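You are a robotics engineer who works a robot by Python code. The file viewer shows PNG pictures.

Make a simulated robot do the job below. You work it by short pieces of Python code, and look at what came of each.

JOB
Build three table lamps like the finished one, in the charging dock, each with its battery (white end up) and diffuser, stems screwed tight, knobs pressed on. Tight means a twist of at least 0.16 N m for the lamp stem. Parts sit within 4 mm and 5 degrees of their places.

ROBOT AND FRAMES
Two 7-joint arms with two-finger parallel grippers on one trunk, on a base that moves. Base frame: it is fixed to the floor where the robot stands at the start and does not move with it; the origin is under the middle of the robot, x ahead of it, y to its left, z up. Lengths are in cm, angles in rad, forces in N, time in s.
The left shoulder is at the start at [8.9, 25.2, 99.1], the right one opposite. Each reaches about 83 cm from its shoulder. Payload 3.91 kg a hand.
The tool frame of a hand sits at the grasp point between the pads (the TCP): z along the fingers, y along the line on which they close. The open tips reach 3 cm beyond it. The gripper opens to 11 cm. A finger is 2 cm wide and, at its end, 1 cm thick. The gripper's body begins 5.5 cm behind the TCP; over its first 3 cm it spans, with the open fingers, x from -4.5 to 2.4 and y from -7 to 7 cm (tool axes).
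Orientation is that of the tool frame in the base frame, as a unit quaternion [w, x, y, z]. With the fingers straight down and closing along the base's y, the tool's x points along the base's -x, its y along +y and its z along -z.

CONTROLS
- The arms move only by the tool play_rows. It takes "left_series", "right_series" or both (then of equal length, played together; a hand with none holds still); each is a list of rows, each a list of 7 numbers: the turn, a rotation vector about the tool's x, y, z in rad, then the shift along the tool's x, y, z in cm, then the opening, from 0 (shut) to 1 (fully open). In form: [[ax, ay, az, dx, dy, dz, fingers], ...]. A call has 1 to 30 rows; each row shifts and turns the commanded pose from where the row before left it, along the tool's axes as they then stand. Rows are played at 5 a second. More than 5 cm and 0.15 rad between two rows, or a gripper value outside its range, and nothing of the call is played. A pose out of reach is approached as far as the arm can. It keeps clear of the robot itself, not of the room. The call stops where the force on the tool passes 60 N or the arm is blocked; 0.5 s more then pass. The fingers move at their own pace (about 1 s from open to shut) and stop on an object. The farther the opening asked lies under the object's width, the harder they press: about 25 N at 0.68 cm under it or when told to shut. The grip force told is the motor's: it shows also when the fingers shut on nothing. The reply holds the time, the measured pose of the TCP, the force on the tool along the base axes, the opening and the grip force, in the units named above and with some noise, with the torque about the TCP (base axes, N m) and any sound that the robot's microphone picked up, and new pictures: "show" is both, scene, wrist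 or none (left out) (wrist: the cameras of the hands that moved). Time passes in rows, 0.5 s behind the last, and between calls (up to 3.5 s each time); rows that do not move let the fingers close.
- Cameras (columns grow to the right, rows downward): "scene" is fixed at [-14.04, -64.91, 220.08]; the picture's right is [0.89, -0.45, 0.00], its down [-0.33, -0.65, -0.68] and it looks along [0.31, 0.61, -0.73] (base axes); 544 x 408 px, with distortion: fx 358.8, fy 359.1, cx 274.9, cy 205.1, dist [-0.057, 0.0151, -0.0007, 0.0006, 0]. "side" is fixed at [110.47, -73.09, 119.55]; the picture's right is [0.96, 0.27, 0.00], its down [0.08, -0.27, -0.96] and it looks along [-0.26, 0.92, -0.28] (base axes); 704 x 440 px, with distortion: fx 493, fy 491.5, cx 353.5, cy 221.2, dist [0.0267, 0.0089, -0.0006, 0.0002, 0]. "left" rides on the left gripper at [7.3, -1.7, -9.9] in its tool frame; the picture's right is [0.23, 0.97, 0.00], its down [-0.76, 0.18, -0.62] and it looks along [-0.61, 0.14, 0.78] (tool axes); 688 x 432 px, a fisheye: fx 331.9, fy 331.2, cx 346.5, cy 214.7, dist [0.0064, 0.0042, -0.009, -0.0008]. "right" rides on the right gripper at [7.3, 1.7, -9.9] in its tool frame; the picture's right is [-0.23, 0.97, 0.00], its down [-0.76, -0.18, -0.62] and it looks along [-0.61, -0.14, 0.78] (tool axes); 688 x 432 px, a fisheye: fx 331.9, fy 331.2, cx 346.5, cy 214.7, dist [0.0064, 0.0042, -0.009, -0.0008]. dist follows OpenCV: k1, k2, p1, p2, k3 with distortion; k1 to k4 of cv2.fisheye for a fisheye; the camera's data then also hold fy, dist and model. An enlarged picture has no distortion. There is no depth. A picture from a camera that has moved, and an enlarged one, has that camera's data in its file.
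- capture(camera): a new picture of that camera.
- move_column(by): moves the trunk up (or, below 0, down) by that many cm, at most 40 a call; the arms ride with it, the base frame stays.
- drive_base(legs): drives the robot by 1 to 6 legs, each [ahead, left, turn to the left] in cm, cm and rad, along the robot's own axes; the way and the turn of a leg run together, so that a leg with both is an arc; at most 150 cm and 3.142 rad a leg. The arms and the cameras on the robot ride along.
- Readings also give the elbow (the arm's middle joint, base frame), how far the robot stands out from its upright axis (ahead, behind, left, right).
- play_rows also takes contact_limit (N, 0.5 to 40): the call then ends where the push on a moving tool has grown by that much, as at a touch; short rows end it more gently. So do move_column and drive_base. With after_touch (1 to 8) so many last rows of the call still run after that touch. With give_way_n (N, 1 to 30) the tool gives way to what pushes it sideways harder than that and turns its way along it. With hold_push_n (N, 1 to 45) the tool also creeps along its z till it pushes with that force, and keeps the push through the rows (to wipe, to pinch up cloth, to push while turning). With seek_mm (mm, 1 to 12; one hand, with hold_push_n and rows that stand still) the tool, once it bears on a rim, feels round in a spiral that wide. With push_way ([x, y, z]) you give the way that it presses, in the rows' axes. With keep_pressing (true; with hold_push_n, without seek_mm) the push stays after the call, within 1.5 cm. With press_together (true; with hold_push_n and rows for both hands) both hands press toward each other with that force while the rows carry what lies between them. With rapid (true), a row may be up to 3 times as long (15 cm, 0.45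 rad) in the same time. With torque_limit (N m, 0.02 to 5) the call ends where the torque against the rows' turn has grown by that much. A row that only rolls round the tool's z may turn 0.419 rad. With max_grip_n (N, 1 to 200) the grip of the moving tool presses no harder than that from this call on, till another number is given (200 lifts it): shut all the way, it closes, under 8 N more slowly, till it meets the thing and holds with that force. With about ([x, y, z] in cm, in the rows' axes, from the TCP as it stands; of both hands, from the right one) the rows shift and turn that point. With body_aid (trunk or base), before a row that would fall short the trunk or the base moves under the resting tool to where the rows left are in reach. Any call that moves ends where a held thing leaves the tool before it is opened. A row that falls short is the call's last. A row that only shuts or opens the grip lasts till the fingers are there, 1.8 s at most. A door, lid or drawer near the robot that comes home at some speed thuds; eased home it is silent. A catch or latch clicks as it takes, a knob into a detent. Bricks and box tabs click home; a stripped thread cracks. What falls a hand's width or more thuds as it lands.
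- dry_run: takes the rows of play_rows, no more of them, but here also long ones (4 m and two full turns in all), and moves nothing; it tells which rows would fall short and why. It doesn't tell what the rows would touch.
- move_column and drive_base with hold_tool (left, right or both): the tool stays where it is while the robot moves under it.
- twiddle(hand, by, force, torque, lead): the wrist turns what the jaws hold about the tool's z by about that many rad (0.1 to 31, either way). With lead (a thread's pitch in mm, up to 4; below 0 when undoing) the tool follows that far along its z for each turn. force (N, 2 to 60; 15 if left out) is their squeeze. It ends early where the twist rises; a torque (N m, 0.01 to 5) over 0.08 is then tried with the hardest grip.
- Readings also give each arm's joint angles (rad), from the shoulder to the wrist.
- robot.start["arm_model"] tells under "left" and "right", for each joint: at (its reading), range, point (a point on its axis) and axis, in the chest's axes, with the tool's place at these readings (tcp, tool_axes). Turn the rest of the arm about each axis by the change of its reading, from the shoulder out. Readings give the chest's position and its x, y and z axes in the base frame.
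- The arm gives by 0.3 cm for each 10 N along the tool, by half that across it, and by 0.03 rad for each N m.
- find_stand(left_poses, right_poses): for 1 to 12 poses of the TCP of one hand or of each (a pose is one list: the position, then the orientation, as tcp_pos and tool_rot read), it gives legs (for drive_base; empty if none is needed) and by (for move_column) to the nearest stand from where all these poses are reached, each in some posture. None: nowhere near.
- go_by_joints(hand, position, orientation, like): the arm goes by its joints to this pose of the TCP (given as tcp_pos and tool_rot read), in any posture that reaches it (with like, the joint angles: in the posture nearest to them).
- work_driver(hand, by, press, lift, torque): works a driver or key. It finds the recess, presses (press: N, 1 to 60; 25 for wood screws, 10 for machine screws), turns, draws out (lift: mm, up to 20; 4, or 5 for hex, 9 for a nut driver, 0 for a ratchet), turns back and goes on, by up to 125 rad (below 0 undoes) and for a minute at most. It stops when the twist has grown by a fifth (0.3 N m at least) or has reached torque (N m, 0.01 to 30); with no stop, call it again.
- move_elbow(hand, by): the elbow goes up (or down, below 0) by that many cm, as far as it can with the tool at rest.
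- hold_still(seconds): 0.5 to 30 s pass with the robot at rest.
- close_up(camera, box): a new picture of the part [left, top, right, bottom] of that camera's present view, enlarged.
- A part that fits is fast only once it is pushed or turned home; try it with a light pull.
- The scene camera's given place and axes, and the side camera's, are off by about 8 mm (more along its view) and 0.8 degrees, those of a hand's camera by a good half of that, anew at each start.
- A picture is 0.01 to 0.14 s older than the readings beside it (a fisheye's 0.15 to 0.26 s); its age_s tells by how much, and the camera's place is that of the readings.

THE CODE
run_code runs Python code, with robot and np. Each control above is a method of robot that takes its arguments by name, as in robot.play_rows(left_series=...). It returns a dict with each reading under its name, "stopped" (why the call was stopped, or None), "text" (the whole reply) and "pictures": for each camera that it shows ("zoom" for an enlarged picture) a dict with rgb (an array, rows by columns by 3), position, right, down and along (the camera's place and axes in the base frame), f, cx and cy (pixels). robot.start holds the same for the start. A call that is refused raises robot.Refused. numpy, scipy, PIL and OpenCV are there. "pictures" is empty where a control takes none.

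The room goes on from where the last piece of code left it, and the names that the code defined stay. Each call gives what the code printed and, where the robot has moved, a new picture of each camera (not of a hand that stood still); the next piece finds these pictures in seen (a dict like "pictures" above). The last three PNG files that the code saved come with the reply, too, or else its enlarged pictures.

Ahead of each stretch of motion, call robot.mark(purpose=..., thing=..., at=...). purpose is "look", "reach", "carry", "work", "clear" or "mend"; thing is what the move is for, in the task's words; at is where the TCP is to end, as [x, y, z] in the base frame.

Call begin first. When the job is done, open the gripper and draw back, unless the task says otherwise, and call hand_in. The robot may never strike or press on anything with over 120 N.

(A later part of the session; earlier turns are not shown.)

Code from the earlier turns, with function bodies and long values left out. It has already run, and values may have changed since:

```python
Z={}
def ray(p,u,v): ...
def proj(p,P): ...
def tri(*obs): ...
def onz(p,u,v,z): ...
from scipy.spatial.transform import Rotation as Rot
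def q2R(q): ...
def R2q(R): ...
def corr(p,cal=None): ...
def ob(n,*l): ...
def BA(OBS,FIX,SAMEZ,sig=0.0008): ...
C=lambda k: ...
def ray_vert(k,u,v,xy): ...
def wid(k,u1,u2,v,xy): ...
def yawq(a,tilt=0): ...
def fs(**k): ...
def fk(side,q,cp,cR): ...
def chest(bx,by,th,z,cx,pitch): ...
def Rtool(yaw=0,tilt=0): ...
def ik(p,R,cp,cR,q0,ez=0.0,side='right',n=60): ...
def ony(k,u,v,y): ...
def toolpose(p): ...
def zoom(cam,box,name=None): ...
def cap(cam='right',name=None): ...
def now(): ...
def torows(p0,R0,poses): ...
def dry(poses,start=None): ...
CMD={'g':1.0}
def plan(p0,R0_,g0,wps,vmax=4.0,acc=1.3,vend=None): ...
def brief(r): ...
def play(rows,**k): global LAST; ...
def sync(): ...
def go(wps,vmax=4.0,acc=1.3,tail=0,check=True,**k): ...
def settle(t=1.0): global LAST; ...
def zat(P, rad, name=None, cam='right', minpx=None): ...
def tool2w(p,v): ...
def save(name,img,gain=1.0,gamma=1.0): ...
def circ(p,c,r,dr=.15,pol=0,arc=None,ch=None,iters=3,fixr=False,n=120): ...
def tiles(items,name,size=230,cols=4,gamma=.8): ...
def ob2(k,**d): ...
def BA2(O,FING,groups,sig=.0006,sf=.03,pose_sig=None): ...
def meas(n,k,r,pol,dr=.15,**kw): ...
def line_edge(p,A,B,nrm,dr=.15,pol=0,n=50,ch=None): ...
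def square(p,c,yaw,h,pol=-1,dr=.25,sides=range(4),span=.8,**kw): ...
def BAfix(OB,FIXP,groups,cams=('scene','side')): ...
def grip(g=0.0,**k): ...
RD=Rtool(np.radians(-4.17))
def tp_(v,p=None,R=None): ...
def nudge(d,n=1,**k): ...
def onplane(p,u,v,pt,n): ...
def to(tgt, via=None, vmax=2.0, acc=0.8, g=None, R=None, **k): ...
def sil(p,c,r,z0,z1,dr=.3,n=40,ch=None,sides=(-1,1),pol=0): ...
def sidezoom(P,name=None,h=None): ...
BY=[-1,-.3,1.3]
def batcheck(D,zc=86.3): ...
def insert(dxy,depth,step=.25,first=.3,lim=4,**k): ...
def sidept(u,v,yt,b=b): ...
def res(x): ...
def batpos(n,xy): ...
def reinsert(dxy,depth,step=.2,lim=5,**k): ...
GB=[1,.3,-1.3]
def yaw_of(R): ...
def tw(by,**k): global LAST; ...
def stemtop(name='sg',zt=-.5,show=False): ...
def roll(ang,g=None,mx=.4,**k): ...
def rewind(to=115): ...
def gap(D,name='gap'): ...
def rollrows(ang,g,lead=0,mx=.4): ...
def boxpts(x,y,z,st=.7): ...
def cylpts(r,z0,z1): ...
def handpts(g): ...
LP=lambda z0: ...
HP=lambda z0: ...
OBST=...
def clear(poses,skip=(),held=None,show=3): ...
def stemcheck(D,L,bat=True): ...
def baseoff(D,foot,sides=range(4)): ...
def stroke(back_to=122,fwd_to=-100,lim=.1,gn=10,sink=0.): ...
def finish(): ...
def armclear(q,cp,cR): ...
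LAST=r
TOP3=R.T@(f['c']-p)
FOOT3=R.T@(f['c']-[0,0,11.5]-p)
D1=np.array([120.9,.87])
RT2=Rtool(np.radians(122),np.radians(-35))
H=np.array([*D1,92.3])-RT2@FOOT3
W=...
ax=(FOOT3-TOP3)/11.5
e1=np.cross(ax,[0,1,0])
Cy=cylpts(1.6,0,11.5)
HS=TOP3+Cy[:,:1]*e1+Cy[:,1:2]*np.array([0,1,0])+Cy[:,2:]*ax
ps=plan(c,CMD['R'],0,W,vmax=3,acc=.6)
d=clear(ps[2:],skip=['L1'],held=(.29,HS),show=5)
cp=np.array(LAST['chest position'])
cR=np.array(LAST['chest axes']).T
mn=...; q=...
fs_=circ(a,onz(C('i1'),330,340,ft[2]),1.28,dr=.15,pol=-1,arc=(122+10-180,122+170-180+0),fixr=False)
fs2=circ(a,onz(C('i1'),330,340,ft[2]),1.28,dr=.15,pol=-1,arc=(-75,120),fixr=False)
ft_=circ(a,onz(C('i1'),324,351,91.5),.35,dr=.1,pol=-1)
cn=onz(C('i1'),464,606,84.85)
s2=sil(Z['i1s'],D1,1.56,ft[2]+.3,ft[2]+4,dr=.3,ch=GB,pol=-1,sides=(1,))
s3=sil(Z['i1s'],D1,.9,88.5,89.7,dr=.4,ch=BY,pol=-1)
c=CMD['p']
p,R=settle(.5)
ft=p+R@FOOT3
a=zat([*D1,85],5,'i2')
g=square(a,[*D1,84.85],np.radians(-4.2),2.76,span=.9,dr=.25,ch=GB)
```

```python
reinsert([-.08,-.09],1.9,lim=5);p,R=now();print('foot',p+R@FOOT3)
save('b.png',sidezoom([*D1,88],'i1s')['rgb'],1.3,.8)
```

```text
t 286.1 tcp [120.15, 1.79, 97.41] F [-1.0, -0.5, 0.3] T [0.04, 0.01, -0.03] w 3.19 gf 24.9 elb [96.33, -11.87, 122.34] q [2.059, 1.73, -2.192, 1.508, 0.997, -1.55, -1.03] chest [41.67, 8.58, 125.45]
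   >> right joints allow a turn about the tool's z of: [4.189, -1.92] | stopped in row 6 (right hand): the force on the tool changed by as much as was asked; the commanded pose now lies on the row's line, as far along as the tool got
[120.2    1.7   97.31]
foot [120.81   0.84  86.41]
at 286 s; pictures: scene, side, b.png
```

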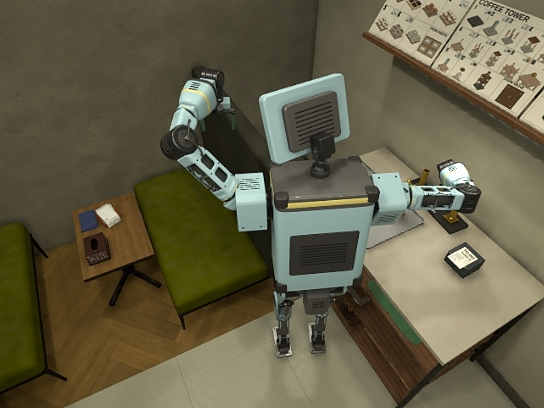

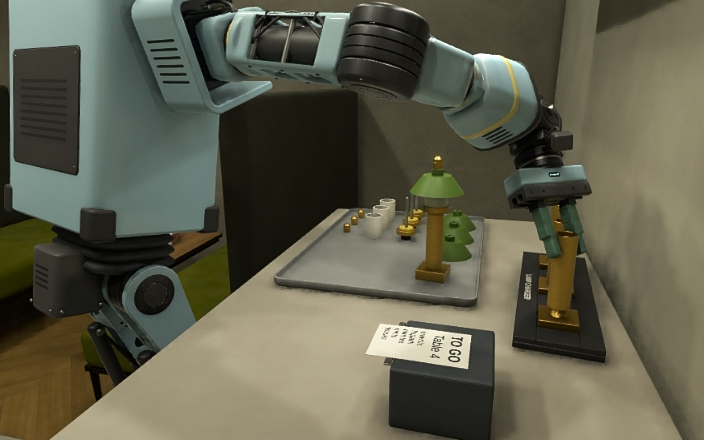

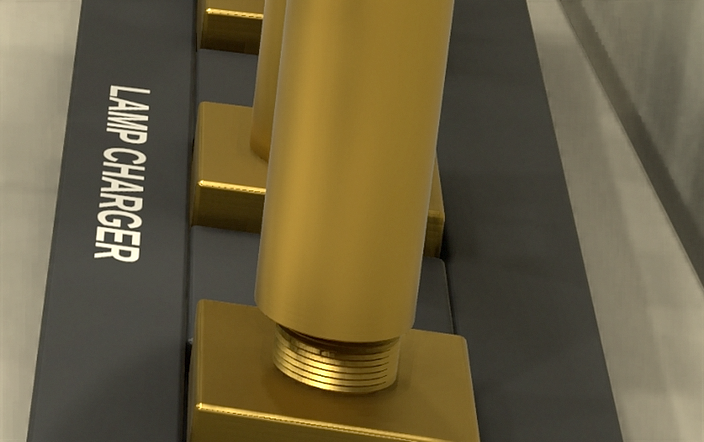

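```python
p,R=now();ft=p+R@FOOT3
a=zat([*D1,85],5,'i2');g=square(a,[*D1,84.85],np.radians(-4.2),2.76,span=.9,dr=.2,ch=GB,sides=[1,3]);print(ft,g['c'],np.degrees(g['yaw']),g['h'],g['frac'])
save('a.png',zat([*D1,86.5],2.5,'i1')['rgb'],2,.7)
```

```text
[120.81   0.84  86.41] [149.27  -1.09  84.85] -3.9611556934379615 2.7487531516709454 0.647887323943662
at 286 s; pictures: a.png
```

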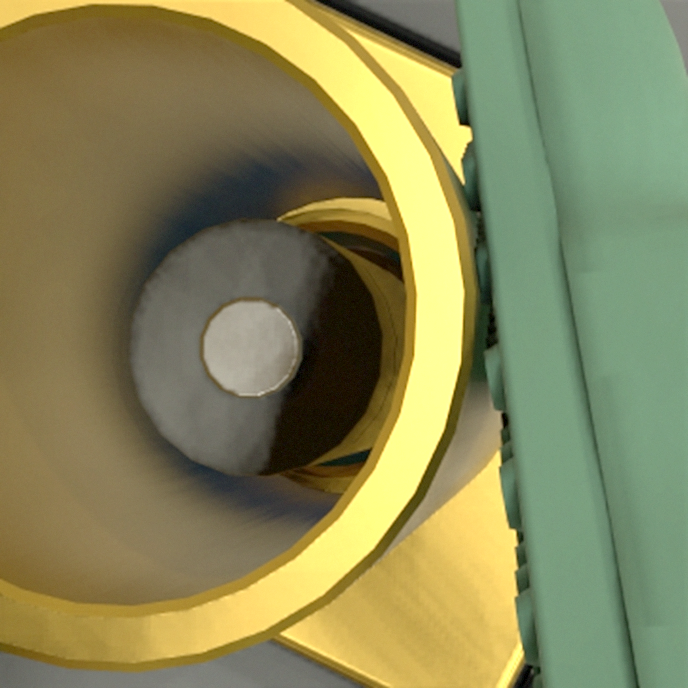

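```python
reinsert([.07,.03],1.4,lim=6);p,R=now();print('foot',p+R@FOOT3)
save('b.png',sidezoom([*D1,88],'i1s')['rgb'],1.3,.8)
```

```text
t 288.5 tcp [120.17, 1.76, 96.65] F [0.9, -0.3, 0.3] T [-0.01, 0.05, 0.01] w 3.19 gf 24.8 elb [96.53, -11.43, 122.94] q [2.023, 1.695, -2.227, 1.478, 1.019, -1.504, -1.002] chest [41.46, 8.31, 125.65]
   >> right joints allow a turn about the tool's z of: [4.014, -1.92] | stopped in row 9 (right hand): the force on the tool changed by as much as was asked; the commanded pose now lies on the row's line, as far along as the tool got
[120.34   1.75  96.45]
foot [120.95   0.88  85.55]
at 288 s; pictures: scene, right, side, b.png
```

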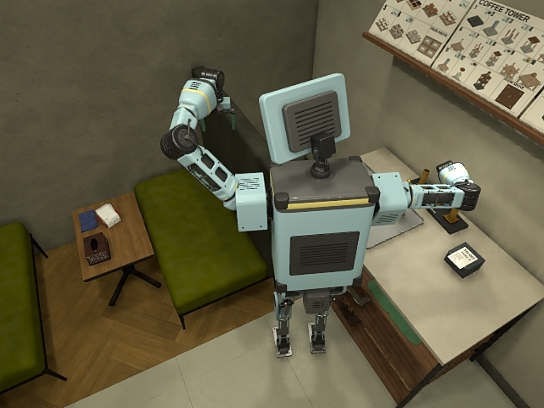

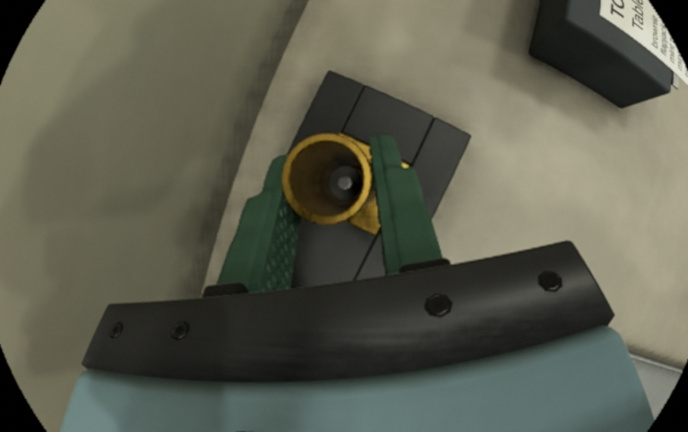

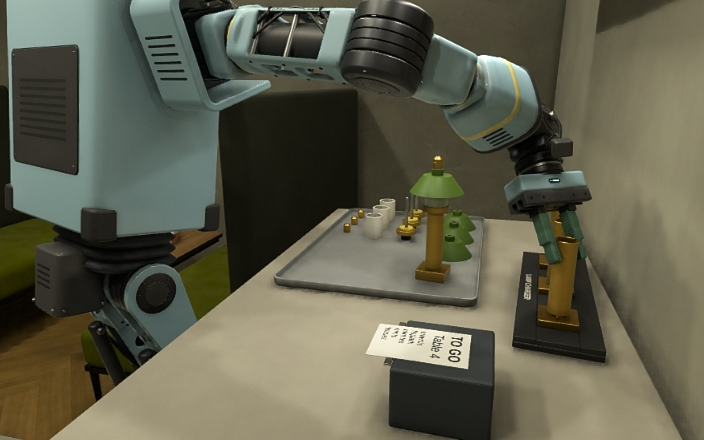

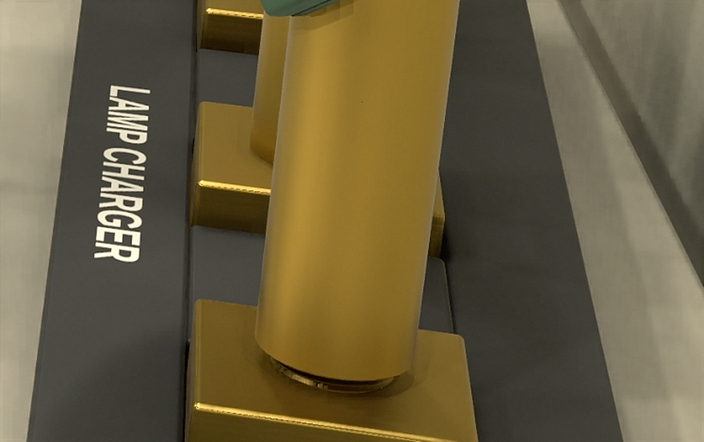

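```python
robot.mark(purpose='reach',thing='lamp stem',at=[120.92,.88,96.6])
grip(.43)
p,R=now();RV=Rtool(np.radians(122));CMD['R']=Rot.from_rotvec(np.radians([.2,-.15,.2])).as_matrix()@CMD['R']
to([120.92,.88,96.6],R=RV,vmax=3)
p,R=settle(.5)
def topfit(D,z,name='sg'):
    p,R=now();y=yaw_of(R);a=zat([*D,z],2.8,name)
    f=circ(a,[*D,z],1.56,dr=.25,pol=-1,arc=(y-75,y+75),ch=GB);print('top',f['c'],round(f['r'],3),f['frac'],'in tool',R.T@(f['c']-p));tiles([(a,f,'top')],'t.png',size=350);return f
f=topfit([120.92,.88],97.0)
```

```text
t 289.0 tcp [120.16, 1.77, 96.66] F [-0.1, 0.4, -0.5] T [-0.02, -0.02, 0.0] w 4.75 gf 0.1 elb [96.53, -11.43, 122.94] q [2.023, 1.695, -2.227, 1.478, 1.019, -1.504, -1.002] chest [41.46, 8.31, 125.65]
   >> right joints allow a turn about the tool's z of: [4.014, -1.92]
t 291.2 tcp [120.91, 0.96, 96.75] F [0.6, -0.5, 0.2] T [0.01, 0.01, 0.03] w 4.75 gf 0.0 elb [94.92, -14.72, 122.05] q [2.117, 1.801, -2.15, 1.203, 1.557, -1.363, -1.491] chest [41.36, 8.26, 125.91]
   >> right joints allow a turn about the tool's z of: [4.363, -1.396]
at [120.97   0.97  96.67] err [0.03 0.08 0.07] rot err [ 0.01 -0.1  -0.03] F [-0.2, -0.3, 0.0] w 4.75
top [120.88   1.02  97.  ] 1.566 0.8916666666666667 in tool [-0.09  0.06 -0.33]
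at 292 s; pictures: scene, right, side, t.png
```

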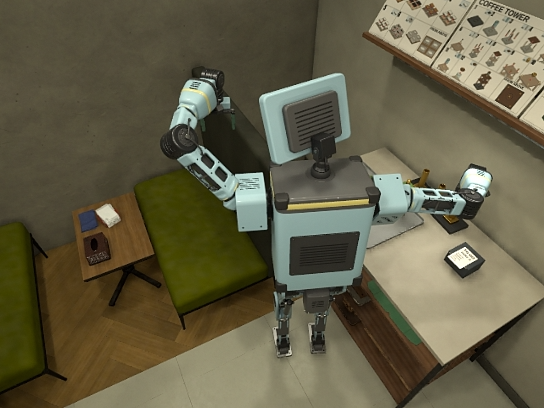

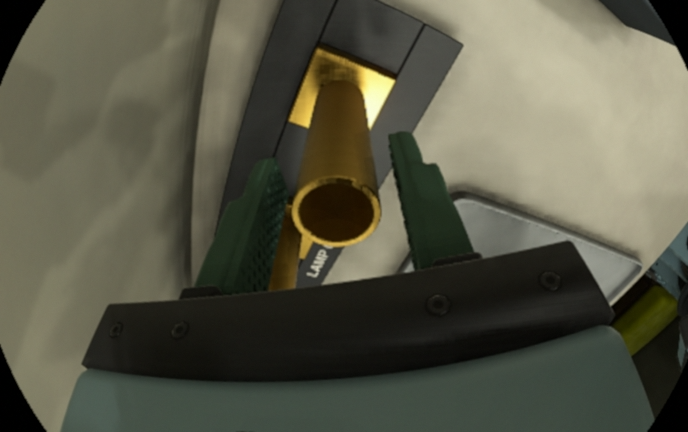

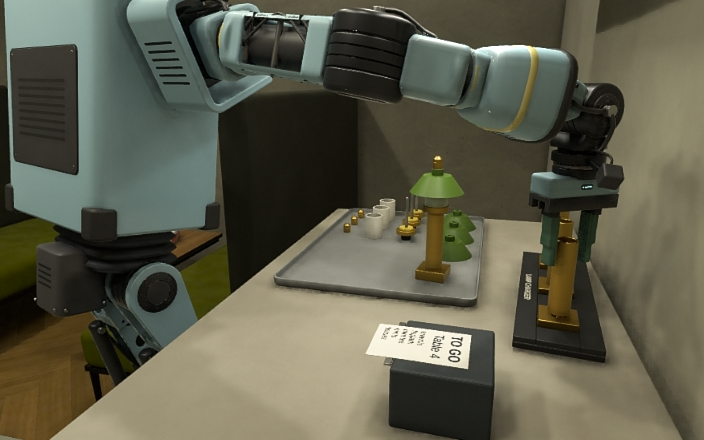

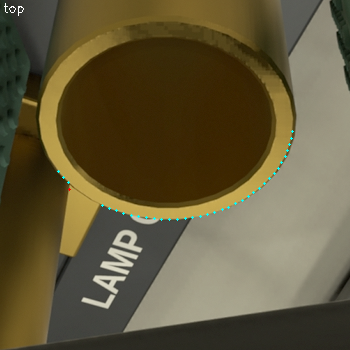

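```python
robot.mark(purpose='work',thing='lamp stem',at=[120.92,.88,96.2])
grip(0,max_grip_n=10)
for i in range(5):
    r=stroke(fwd_to=-100 if i<4 else -10)
    if r['stopped']: break
gap(D1);print(i)
```

```text
t 293.1 tcp [120.94, 0.95, 96.6] F [-1.4, -0.6, -0.6] T [-0.01, -0.02, -0.01] w 3.17 gf 8.2 elb [94.92, -14.72, 122.05] q [2.115, 1.803, -2.149, 1.206, 1.555, -1.363, -1.489] chest [41.35, 8.24, 125.91]
   >> right joints allow a turn about the tool's z of: [4.363, -1.396]
t 295.9 tcp [120.89, 0.87, 96.57] F [0.3, -0.4, 0.6] T [-0.02, 0.0, 0.01] w 3.17 gf 8.3 elb [94.92, -14.72, 122.05] q [2.101, 1.806, -2.131, 1.213, 1.555, -1.361, 2.391] chest [41.44, 8.3, 125.72]
   >> right joints allow a turn about the tool's z of: [0.524, -5.236]
pose [120.91   1.06  96.47] yaw -100.2
t 300.2 tcp [120.88, 0.87, 96.59] F [0.5, 0.3, -0.4] T [0.02, -0.04, 0.0] w 3.07 gf 9.7 elb [95.24, -14.67, 121.98] q [2.103, 1.799, -2.147, 1.204, 1.56, -1.358, -1.494] chest [41.53, 8.12, 125.87]
   >> right joints allow a turn about the tool's z of: [4.363, -1.396]
t 303.0 tcp [120.78, 1.05, 96.44] F [-0.4, 0.9, 0.0] T [-0.04, 0.0, 0.04] w 3.06 gf 10.0 elb [95.11, -15.05, 121.82] q [2.094, 1.808, -2.124, 1.215, 1.559, -1.358, 2.384] chest [41.52, 8.33, 125.61]
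   >> right joints allow a turn about the tool's z of: [0.524, -5.236]
pose [120.86   1.03  96.47] yaw -99.9
t 307.5 tcp [120.93, 0.97, 96.56] F [-0.5, 0.4, -0.2] T [0.01, 0.01, 0.0] w 3.19 gf 9.8 elb [94.95, -14.45, 122.22] q [2.053, 1.812, -2.077, 1.225, 1.567, -1.356, -1.484] chest [41.54, 8.59, 125.48]
   >> right joints allow a turn about the tool's z of: [4.363, -1.396]
t 310.3 tcp [120.79, 1.0, 96.45] F [1.1, 2.1, 3.3] T [-0.04, 0.02, 0.0] w 3.18 gf 9.6 elb [95.04, -14.52, 121.98] q [2.089, 1.806, -2.126, 1.215, 1.562, -1.353, 2.389] chest [41.44, 8.33, 125.79]
   >> right joints allow a turn about the tool's z of: [0.524, -5.236]
pose [120.98   0.91  96.34] yaw -100.1
t 314.8 tcp [120.76, 0.9, 96.43] F [-0.9, -0.6, 0.0] T [-0.05, 0.02, -0.02] w 3.17 gf 10.3 elb [94.84, -14.59, 122.14] q [2.053, 1.806, -2.096, 1.215, 1.578, -1.342, -1.492] chest [41.49, 8.38, 125.48]
   >> right joints allow a turn about the tool's z of: [4.363, -1.396]
t 317.6 tcp [120.83, 0.87, 96.28] F [-2.5, 0.8, 0.4] T [-0.01, 0.17, 0.04] w 3.17 gf 9.1 elb [95.25, -14.15, 122.22] q [2.065, 1.801, -2.1, 1.203, 1.583, -1.354, 2.375] chest [41.47, 8.57, 125.39]
   >> right joints allow a turn about the tool's z of: [0.524, -5.236]
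pose [120.92   1.    96.31] yaw -100.1
t 322.3 tcp [120.83, 0.74, 96.32] F [-0.2, 0.3, 0.7] T [0.02, 0.01, -0.02] w 3.15 gf 9.6 elb [95.05, -14.61, 121.97] q [2.051, 1.81, -2.089, 1.222, 1.574, -1.344, -1.491] chest [41.49, 8.52, 125.42]
   >> right joints allow a turn about the tool's z of: [4.363, -1.396]
t 324.2 tcp [120.83, 0.78, 96.28] F [-1.2, 0.4, 0.2] T [-0.05, 0.03, 0.01] w 3.14 gf 9.3 elb [94.95, -14.61, 122.0] q [2.108, 1.81, -2.138, 1.215, 1.555, -1.354, 0.813] chest [41.4, 8.33, 125.69]
   >> right joints allow a turn about the tool's z of: [2.094, -3.665]
pose [120.8    0.92  96.11] yaw -9.8
4
at 324 s; pictures: scene, right, side, b.png
```

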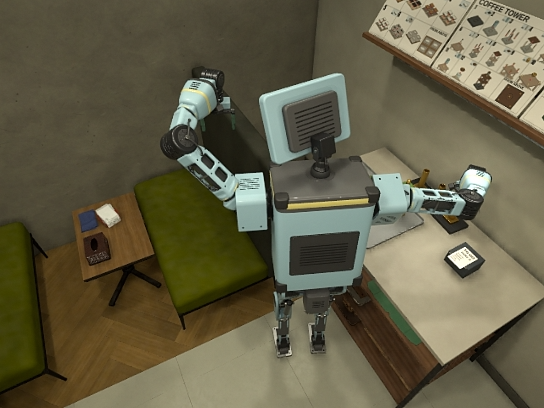

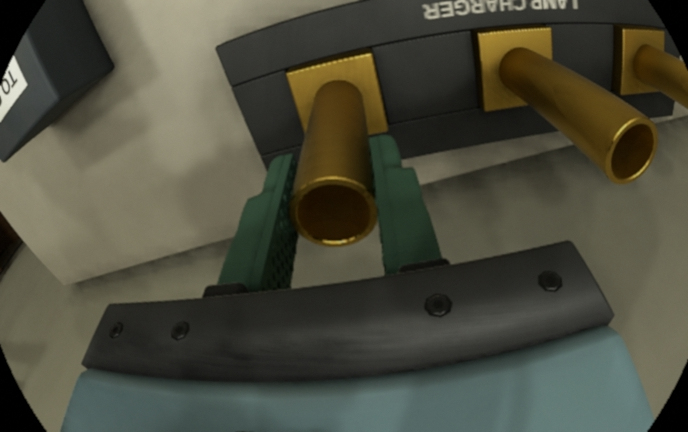

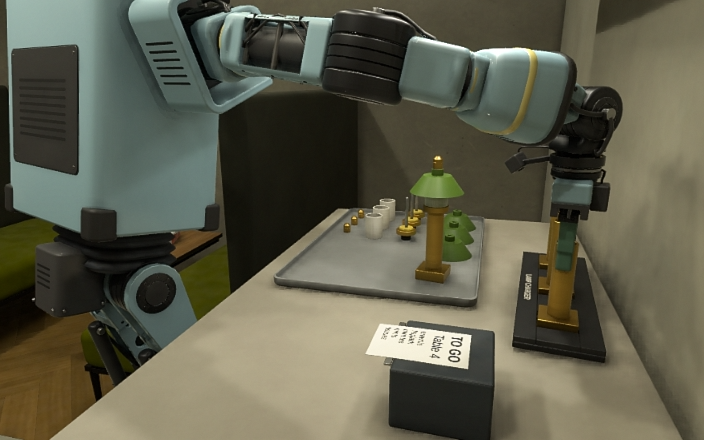

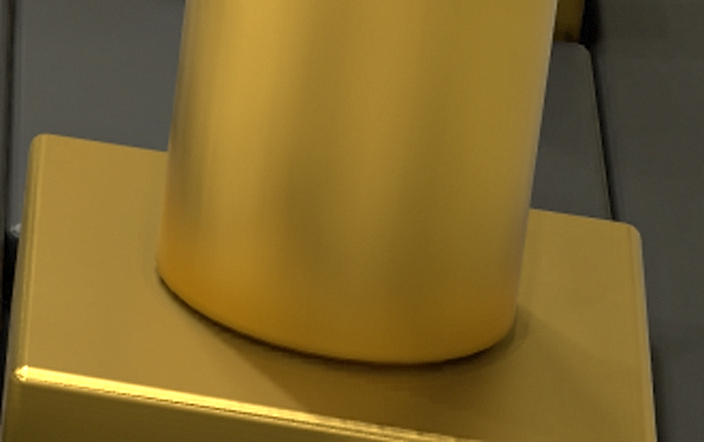

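```python
r=finish();gap(D1)
OBST['L1']=([120.9,.88],[(82,4),(85,4),(85.01,1.6),(96.7,1.6)])
b=sidezoom([90.55,41,87.5],'hds',h=38);save('a.png',b['rgb'],1.4,.8)
```

```text
t 337.8 tcp [120.84, 0.99, 96.1] F [-0.7, 0.2, -0.3] T [-0.01, 0.0, -0.02] w 4.88 gf 0.0 elb [95.04, -14.25, 122.95] q [1.955, 1.791, -2.051, 1.218, 1.611, -1.309, 1.339] chest [41.4, 8.34, 125.69]
   >> fingers rolled: 0.89 | strokes: 2 | stopped: the twist at the wrist rose to the torque asked for
pose [120.73   0.98  96.16] yaw -39.9
at 338 s; pictures: scene, right, side, b.png, a.png
```

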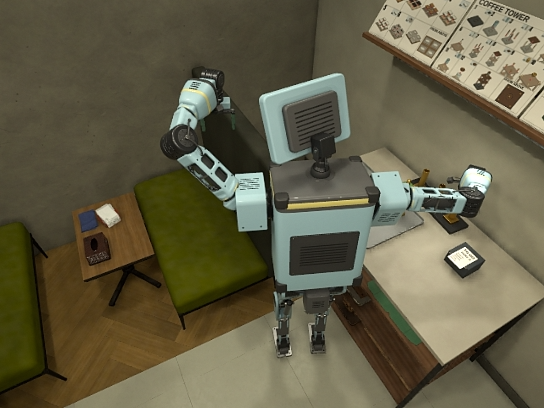

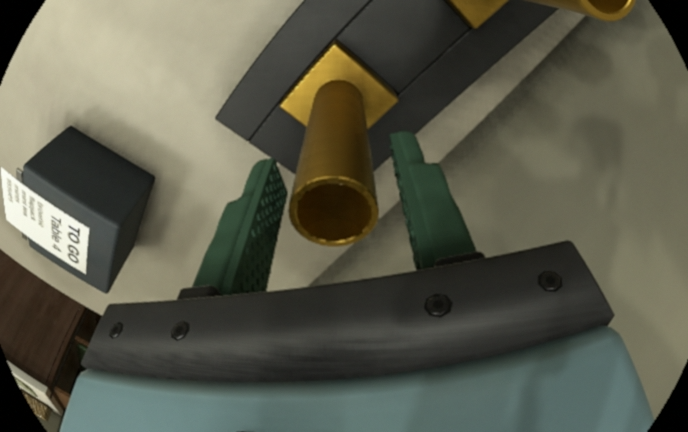

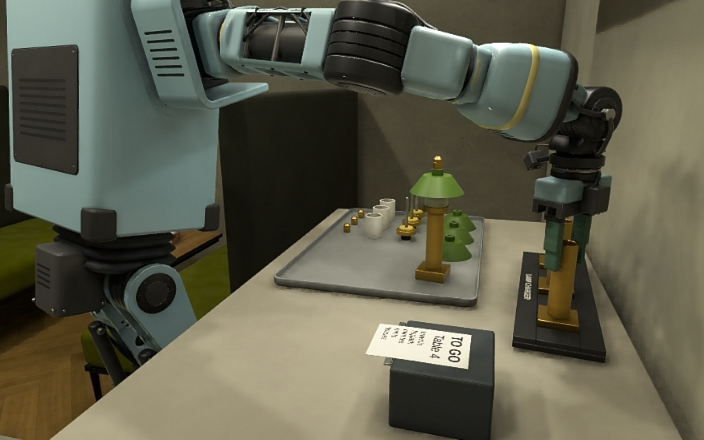

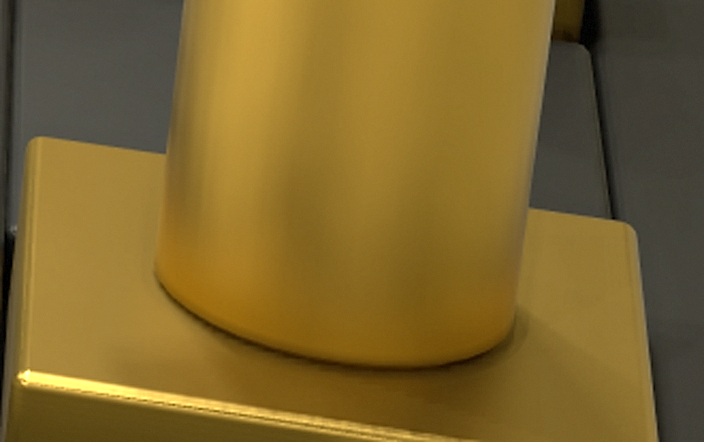

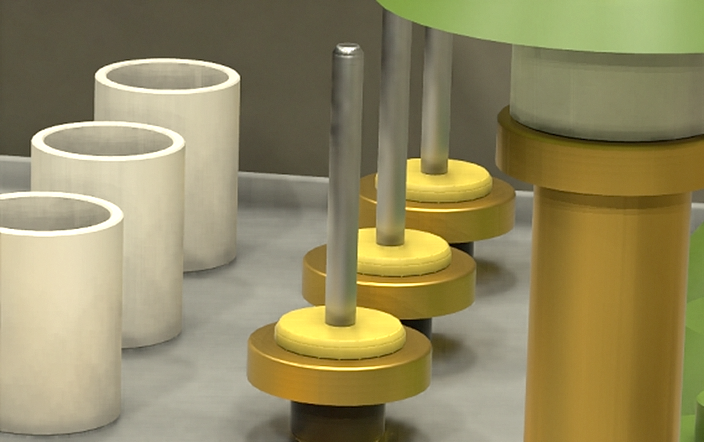

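```python
def safe_go(W,skip=(),held=None,minc=1.2,first=2,vmax=4.0,acc=1.3,**k):
    ps=plan(CMD['p'],CMD['R'],CMD['g'],W,vmax,acc);d=clear(ps[first:],skip=skip,held=held,show=4)
    cp=np.array(LAST['chest position']);cR=np.array(LAST['chest axes']).T;q=np.array(LAST['right_joint angles']);mn=99
    for p_,R_,g_ in ps: q,e,er,_=ik(p_,R_,cp,cR,q,n=12);mn=min(mn,armclear(q,cp,cR)[0])
    print('rows',len(ps),'arm clear',mn)
    if d<minc or mn<2.5: raise RuntimeError('too close')
    return go(W,vmax=vmax,acc=acc,**k)
sync();CMD['g']=.44;CMD['R']=Rtool(np.radians(yaw_of(CMD['R'])));c=CMD['p']
H1=[90.55,39.52]
robot.mark(purpose='reach',thing='light head',at=[*H1,91.5])
safe_go([([c[0],c[1],101],),([115,18,106],Rtool(np.radians(-20)),.35),([108,31,105],RD,.25),([94,38.5,102],),([*H1,99],),([*H1,96.8],)],skip=['L1','hd1'],minc=1.0)
p,R=settle(.5)
a=zat([*H1,87],5,'h1');save('a.png',a['rgb'],1.2,.8)
b=sidezoom([90.55,39.5,84],'hds2',h=30);save('b.png',b['rgb'],1.6,.7)
```

```text
clear [('L2', 5.0, [118, 9, 105]), ('wall', 5.3, [120, 2, 102]), ('hd2', 5.3, [91, 40, 97]), ('lamp', 8.6, [111, 27, 105])]
rows 19 arm clear 10.0
t 342.0 tcp [90.36, 39.45, 96.63] F [-0.3, -0.5, 0.8] T [0.01, -0.04, 0.02] w 2.76 gf 0.0 elb [98.45, 10.86, 124.48] q [1.78, 1.025, -1.866, 1.752, 1.525, -1.299, 2.012] chest [41.68, 8.97, 125.06]
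   >> right joints allow a turn about the tool's z of: [0.873, -4.887]
at [90.41 39.35 96.71] err [-0.14 -0.17 -0.09] rot err [-0.09 -0.29  0.11] F [0.0, -1.6, 0.7] w 2.76
at 343 s; pictures: scene, right, side, a.png, b.png
```

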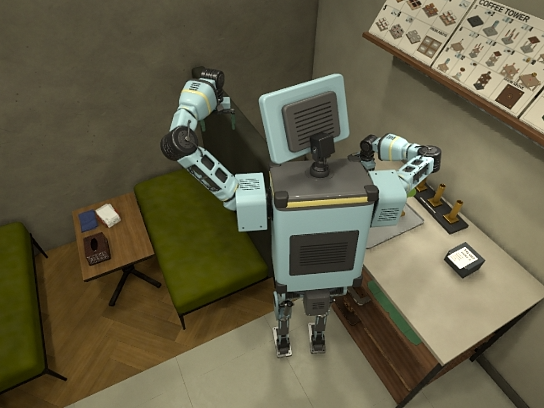

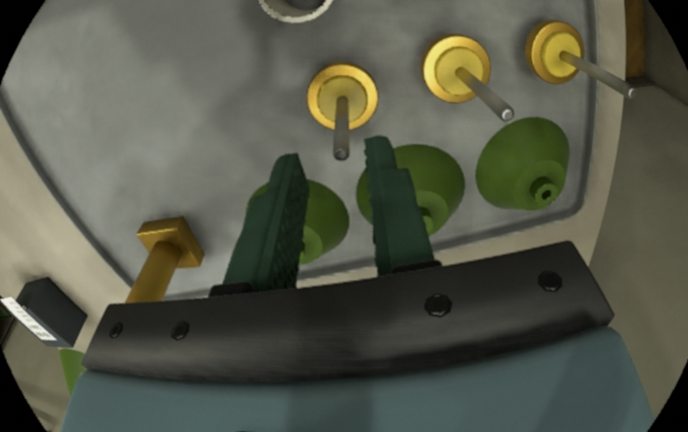

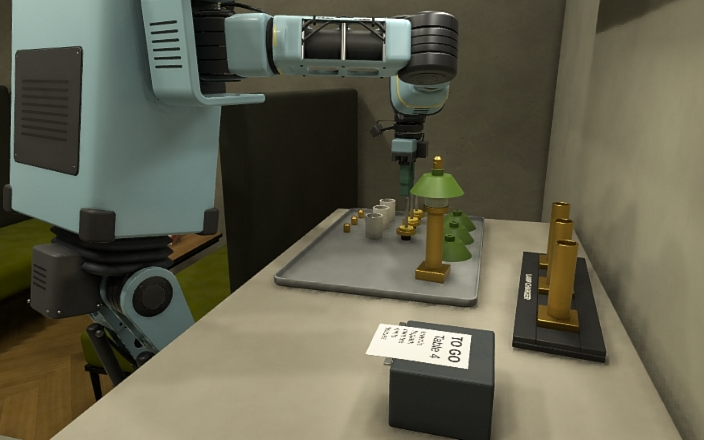

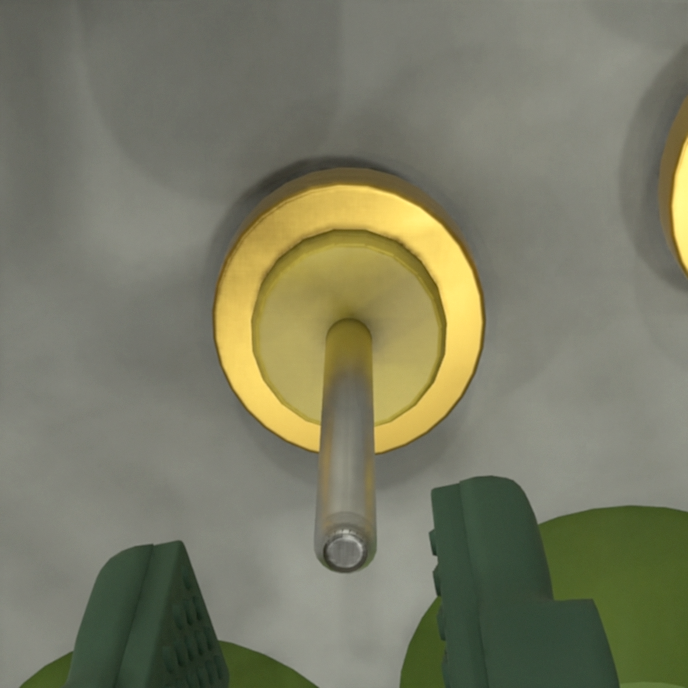

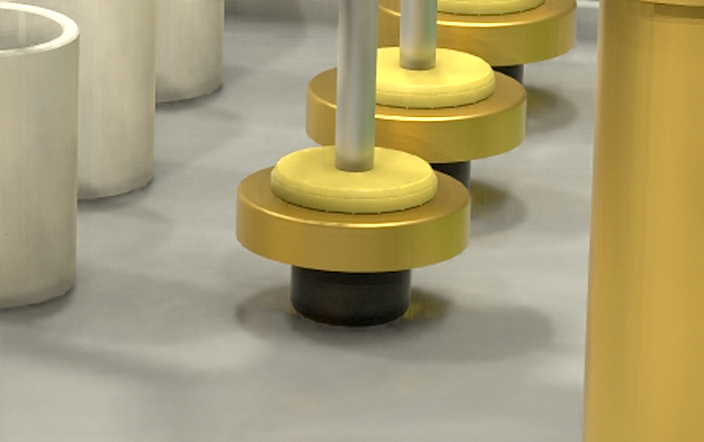

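```python
def discfit(c,z=84.7,name='h1',r=2.36,dr=.3,rad=3.6):
    a=zat([*c[:2],z],rad,name);cam=C(name)['position'];a0=np.degrees(np.arctan2(c[1]-cam[1],c[0]-cam[0]))
    f=circ(a,[*c[:2],z],r,dr=dr,pol=-1,arc=(a0-100,a0+100),ch=GB);print('disc',f['c'],round(f['r'],3),f['frac']);return a,f
it=[];HD={}
for n,c in[(1,H1),(2,[90.5,47.5]),(3,[90.42,55.5])]:
    a,f=discfit(c,name=f'h{n}');HD[n]=f['c'][:2];it.append((a,f,str(n)))
print('rod top',ray_vert('h1',*proj(C('h1'),[*HD[1],92.7])[0],HD[1]))
tiles(it,'t.png')
to([*HD[1],91.5],via=[[*HD[1],94.5]]);p,R=now();print(p)
a,f=discfit(HD[1]);t=R.T@(f['c']-p);print('in tool',t)
assert abs(t[1])<.3 and abs(t[0])<.35
grip(0,max_grip_n=200);p,R=settle(.5)
a,f=discfit([p[0],p[1]]);HT=R.T@(f['c']-p);print('held',HT)
```

```text
disc [90.56 39.53 84.7 ] 2.34 0.8416666666666667
disc [90.47 47.59 84.7 ] 2.385 0.8166666666666667
disc [90.42 55.62 84.7 ] 2.387 0.8833333333333333
rod top [90.56 39.53 92.7 ]
t 344.0 tcp [90.74, 39.53, 91.32] F [-0.3, -0.2, -0.2] T [-0.01, -0.02, -0.02] w 2.76 gf 0.0 elb [97.8, 12.02, 122.31] q [1.681, 0.977, -1.911, 1.67, 1.48, -1.18, 1.998] chest [41.75, 8.79, 125.18]
   >> right joints allow a turn about the tool's z of: [0.873, -4.887]
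[90.62 39.67 91.19]
disc [90.4  39.76 84.7 ] 2.322 0.675
in tool [0.25 0.08 6.49]
t 344.8 tcp [90.67, 39.66, 91.22] F [0.3, -0.2, -0.3] T [0.03, 0.03, 0.0] w 0.73 gf 25.1 elb [97.6, 12.06, 121.97] q [1.681, 0.977, -1.909, 1.67, 1.478, -1.18, 2.0] chest [41.74, 8.79, 125.18]
   >> right joints allow a turn about the tool's z of: [0.873, -4.887]
at [90.5  39.64 91.2 ] err [-0.19 -0.05 -0.39] rot err [-0.03 -0.28  0.2 ] F [0.6, 0.1, 0.0] w 0.73
disc [90.4  39.59 84.7 ] 2.358 0.375
held [ 0.13 -0.06  6.5 ]
at 345 s; pictures: scene, right, side, t.png
```

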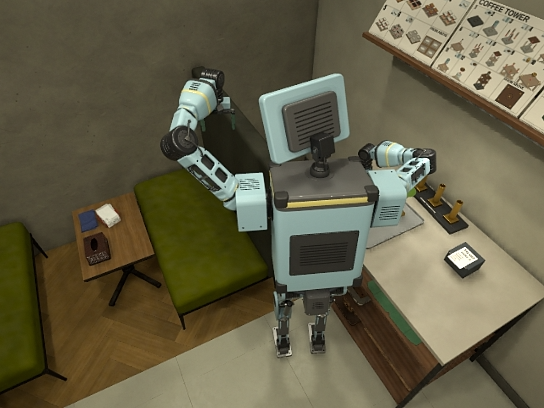

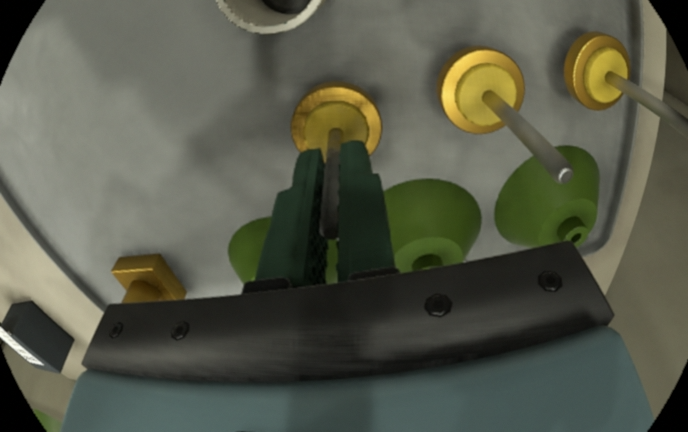

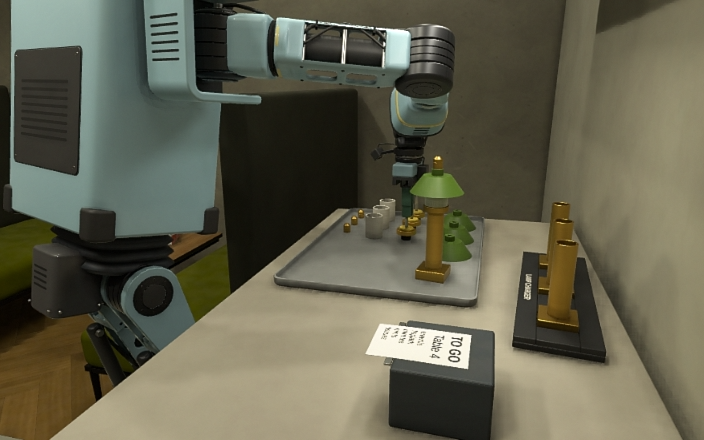

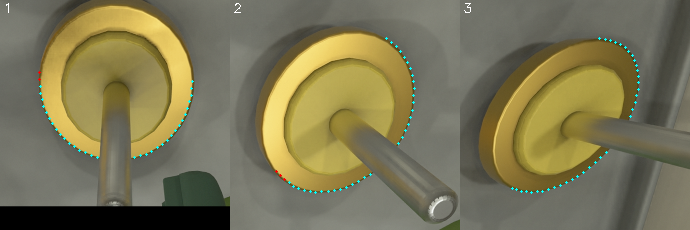

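```python
D3=np.array([122.63,25.9]);D2=np.array([121.65,13.4]);D1=np.array([120.85,.9])
HEAD=np.vstack([cylpts(2.4,6.5,7.5),cylpts(1.22,7.5,9.0)])
del OBST['hd1'];c=CMD['p'];CMD['p']=c+[-.1,-.05,-.2];c=CMD['p']
robot.mark(purpose='carry',thing='light head',at=[*D3,104])
safe_go([([c[0],c[1],95],),([96,38,104],),([112,31,109.5],),([121.3,26.5,109],),([122.7,25.9,106.3],)],held=(.07,HEAD),minc=.5)
def headcheck(D,sidesS=(-1,1)):
    p,R=now();ct=p+R@[HT[0],0,HT[2]];zb=ct[2]-2.5
    a=zat([*D,94],5,'i1');b=sidezoom([*D,97.5],'i1s',h=35)
    fd=circ(a,ct-[0,0,1.0],2.37,dr=.25,pol=0,arc=(115,245),fixr=True)
    fy=circ(a,ct,1.7,dr=.25,pol=0,arc=(80,280),ch=[1,-1,0])
    g=square(a,[*D,84.9],np.radians(-5),2.76,sides=[1,2,3],span=.8,dr=.3,ch=GB)
    sp=sil(b,D,1.215,zb+.35,zb+1.0,dr=.3,pol=1);sd=sil(b,D,2.37,ct[2]-1.05,ct[2]-.4,dr=.3,pol=0,ch=GB);ss=sil(b,D,1.565,94.3,95.9,dr=.3,pol=-1,ch=GB,sides=sidesS)
    print('hand: model',ct,'disc',fd['c'],round(fd['frac'],2),'led',fy['c'],round(fy['r'],3),round(fy['frac'],2),'base',g['c'],round(g['h'],2),round(g['frac'],2))
    print('side: plug',sp['off'],round(sp['r'],3),'disc',sd['off'],round(sd['r'],3),'stem',ss['off'],round(ss['r'],3))
    tiles([(a,fd,'disc'),(a,fy,'led'),(a,g,'base'),(b,sp,'plug'),(b,sd,'disc'),(b,ss,'stem')],'t.png',cols=3,size=260);save('a.png',a['rgb'],1.3,.8);save('b.png',b['rgb'],1.3,.8)
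settle(.7);headcheck(D3)
```

```text
clear [('L3', 0.6, [123, 26, 106]), ('wall', 3.8, [123, 26, 106]), ('df1', 4.9, [91, 39, 98]), ('hd2', 5.3, [91, 39, 98])]
rows 15 arm clear 7.4
t 348.8 tcp [122.58, 25.92, 106.5] F [0.0, 0.8, -0.5] T [0.04, 0.0, 0.0] w 0.73 gf 25.1 elb [98.85, 5.96, 126.17] q [1.857, 1.166, -1.761, 0.764, 1.66, -1.536, 0.873] chest [41.65, 8.73, 125.31]
   >> right joints allow a turn about the tool's z of: [2.094, -3.84]
at [122.63  26.   106.36] err [-0.07  0.1   0.06] rot err [-0.1  -0.33  0.17] F [-0.1, -0.2, -0.4] w 0.73
hand: model [122.54  25.99  99.86] disc [122.53  25.97  98.86] 0.86 led [122.6   25.94  99.86] 1.728 0.82 base [122.63  25.95  84.9 ] 2.78 0.89
side: plug [-0.06 -0.06] 1.238 disc [-0.06 -0.06] 2.392 stem [0.04 0.05] 1.587
at 349 s; pictures: scene, right, side, t.png, a.png, b.png
```

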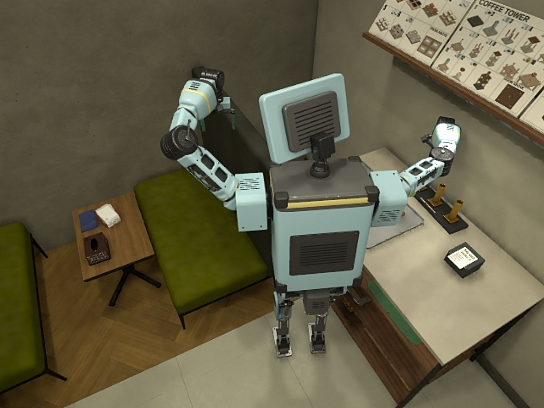

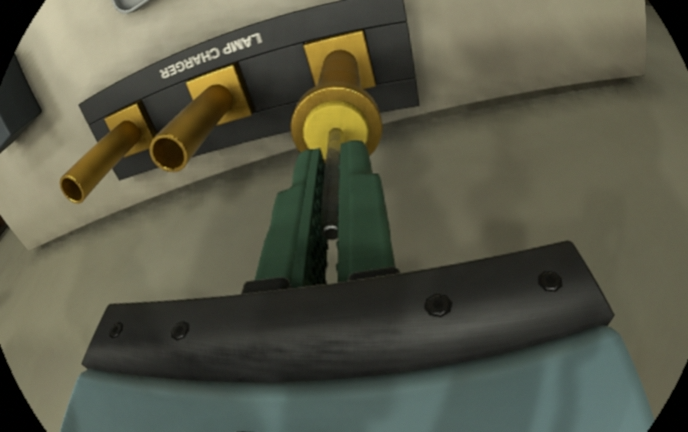

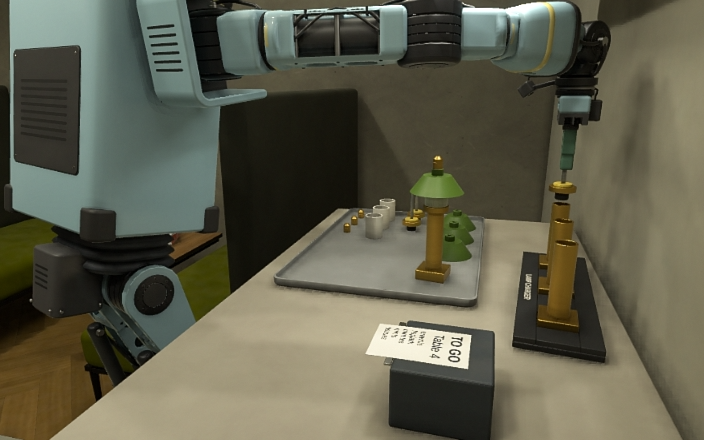

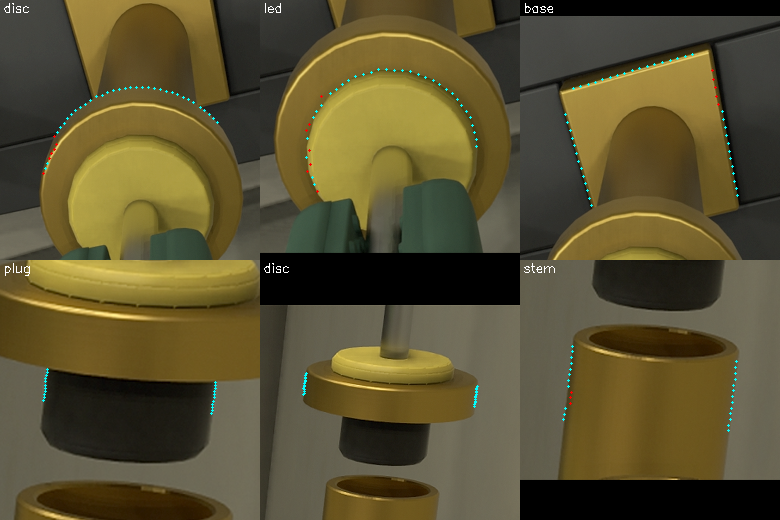

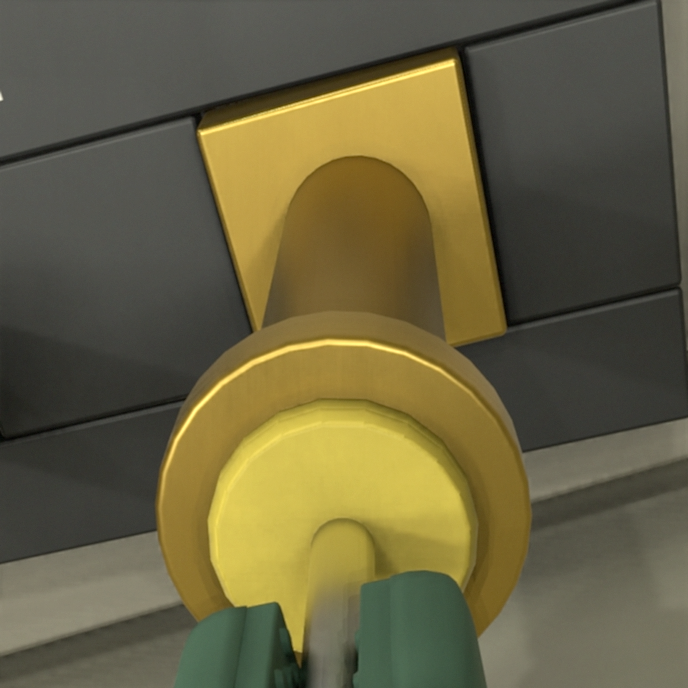

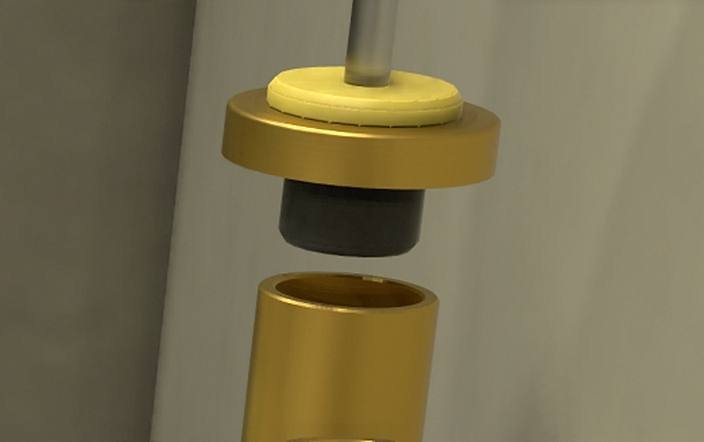

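```python
insert([.07,0],2.8,first=.2,step=.25,lim=6);p,R=now();print(p,'disc bottom',p[2]-HT[2]-1.0)
save('b.png',sidezoom([*D3,97.5],'i1s',h=35)['rgb'],1.3,.8)
```

```text
t 352.7 tcp [122.76, 25.95, 103.89] F [0.1, -1.8, 0.7] T [-0.06, 0.03, -0.04] w 0.73 gf 24.8 elb [98.87, 6.51, 125.22] q [1.785, 1.147, -1.747, 0.728, 1.681, -1.489, 0.855] chest [41.62, 8.7, 125.31]
   >> right joints allow a turn about the tool's z of: [2.094, -3.84] | stopped in row 12 (right hand): the force on the tool changed by as much as was asked; the commanded pose now lies on the row's line, as far along as the tool got
[122.7   26.07 103.91] disc bottom 96.41951069012433
at 353 s; pictures: scene, right, side, b.png
```

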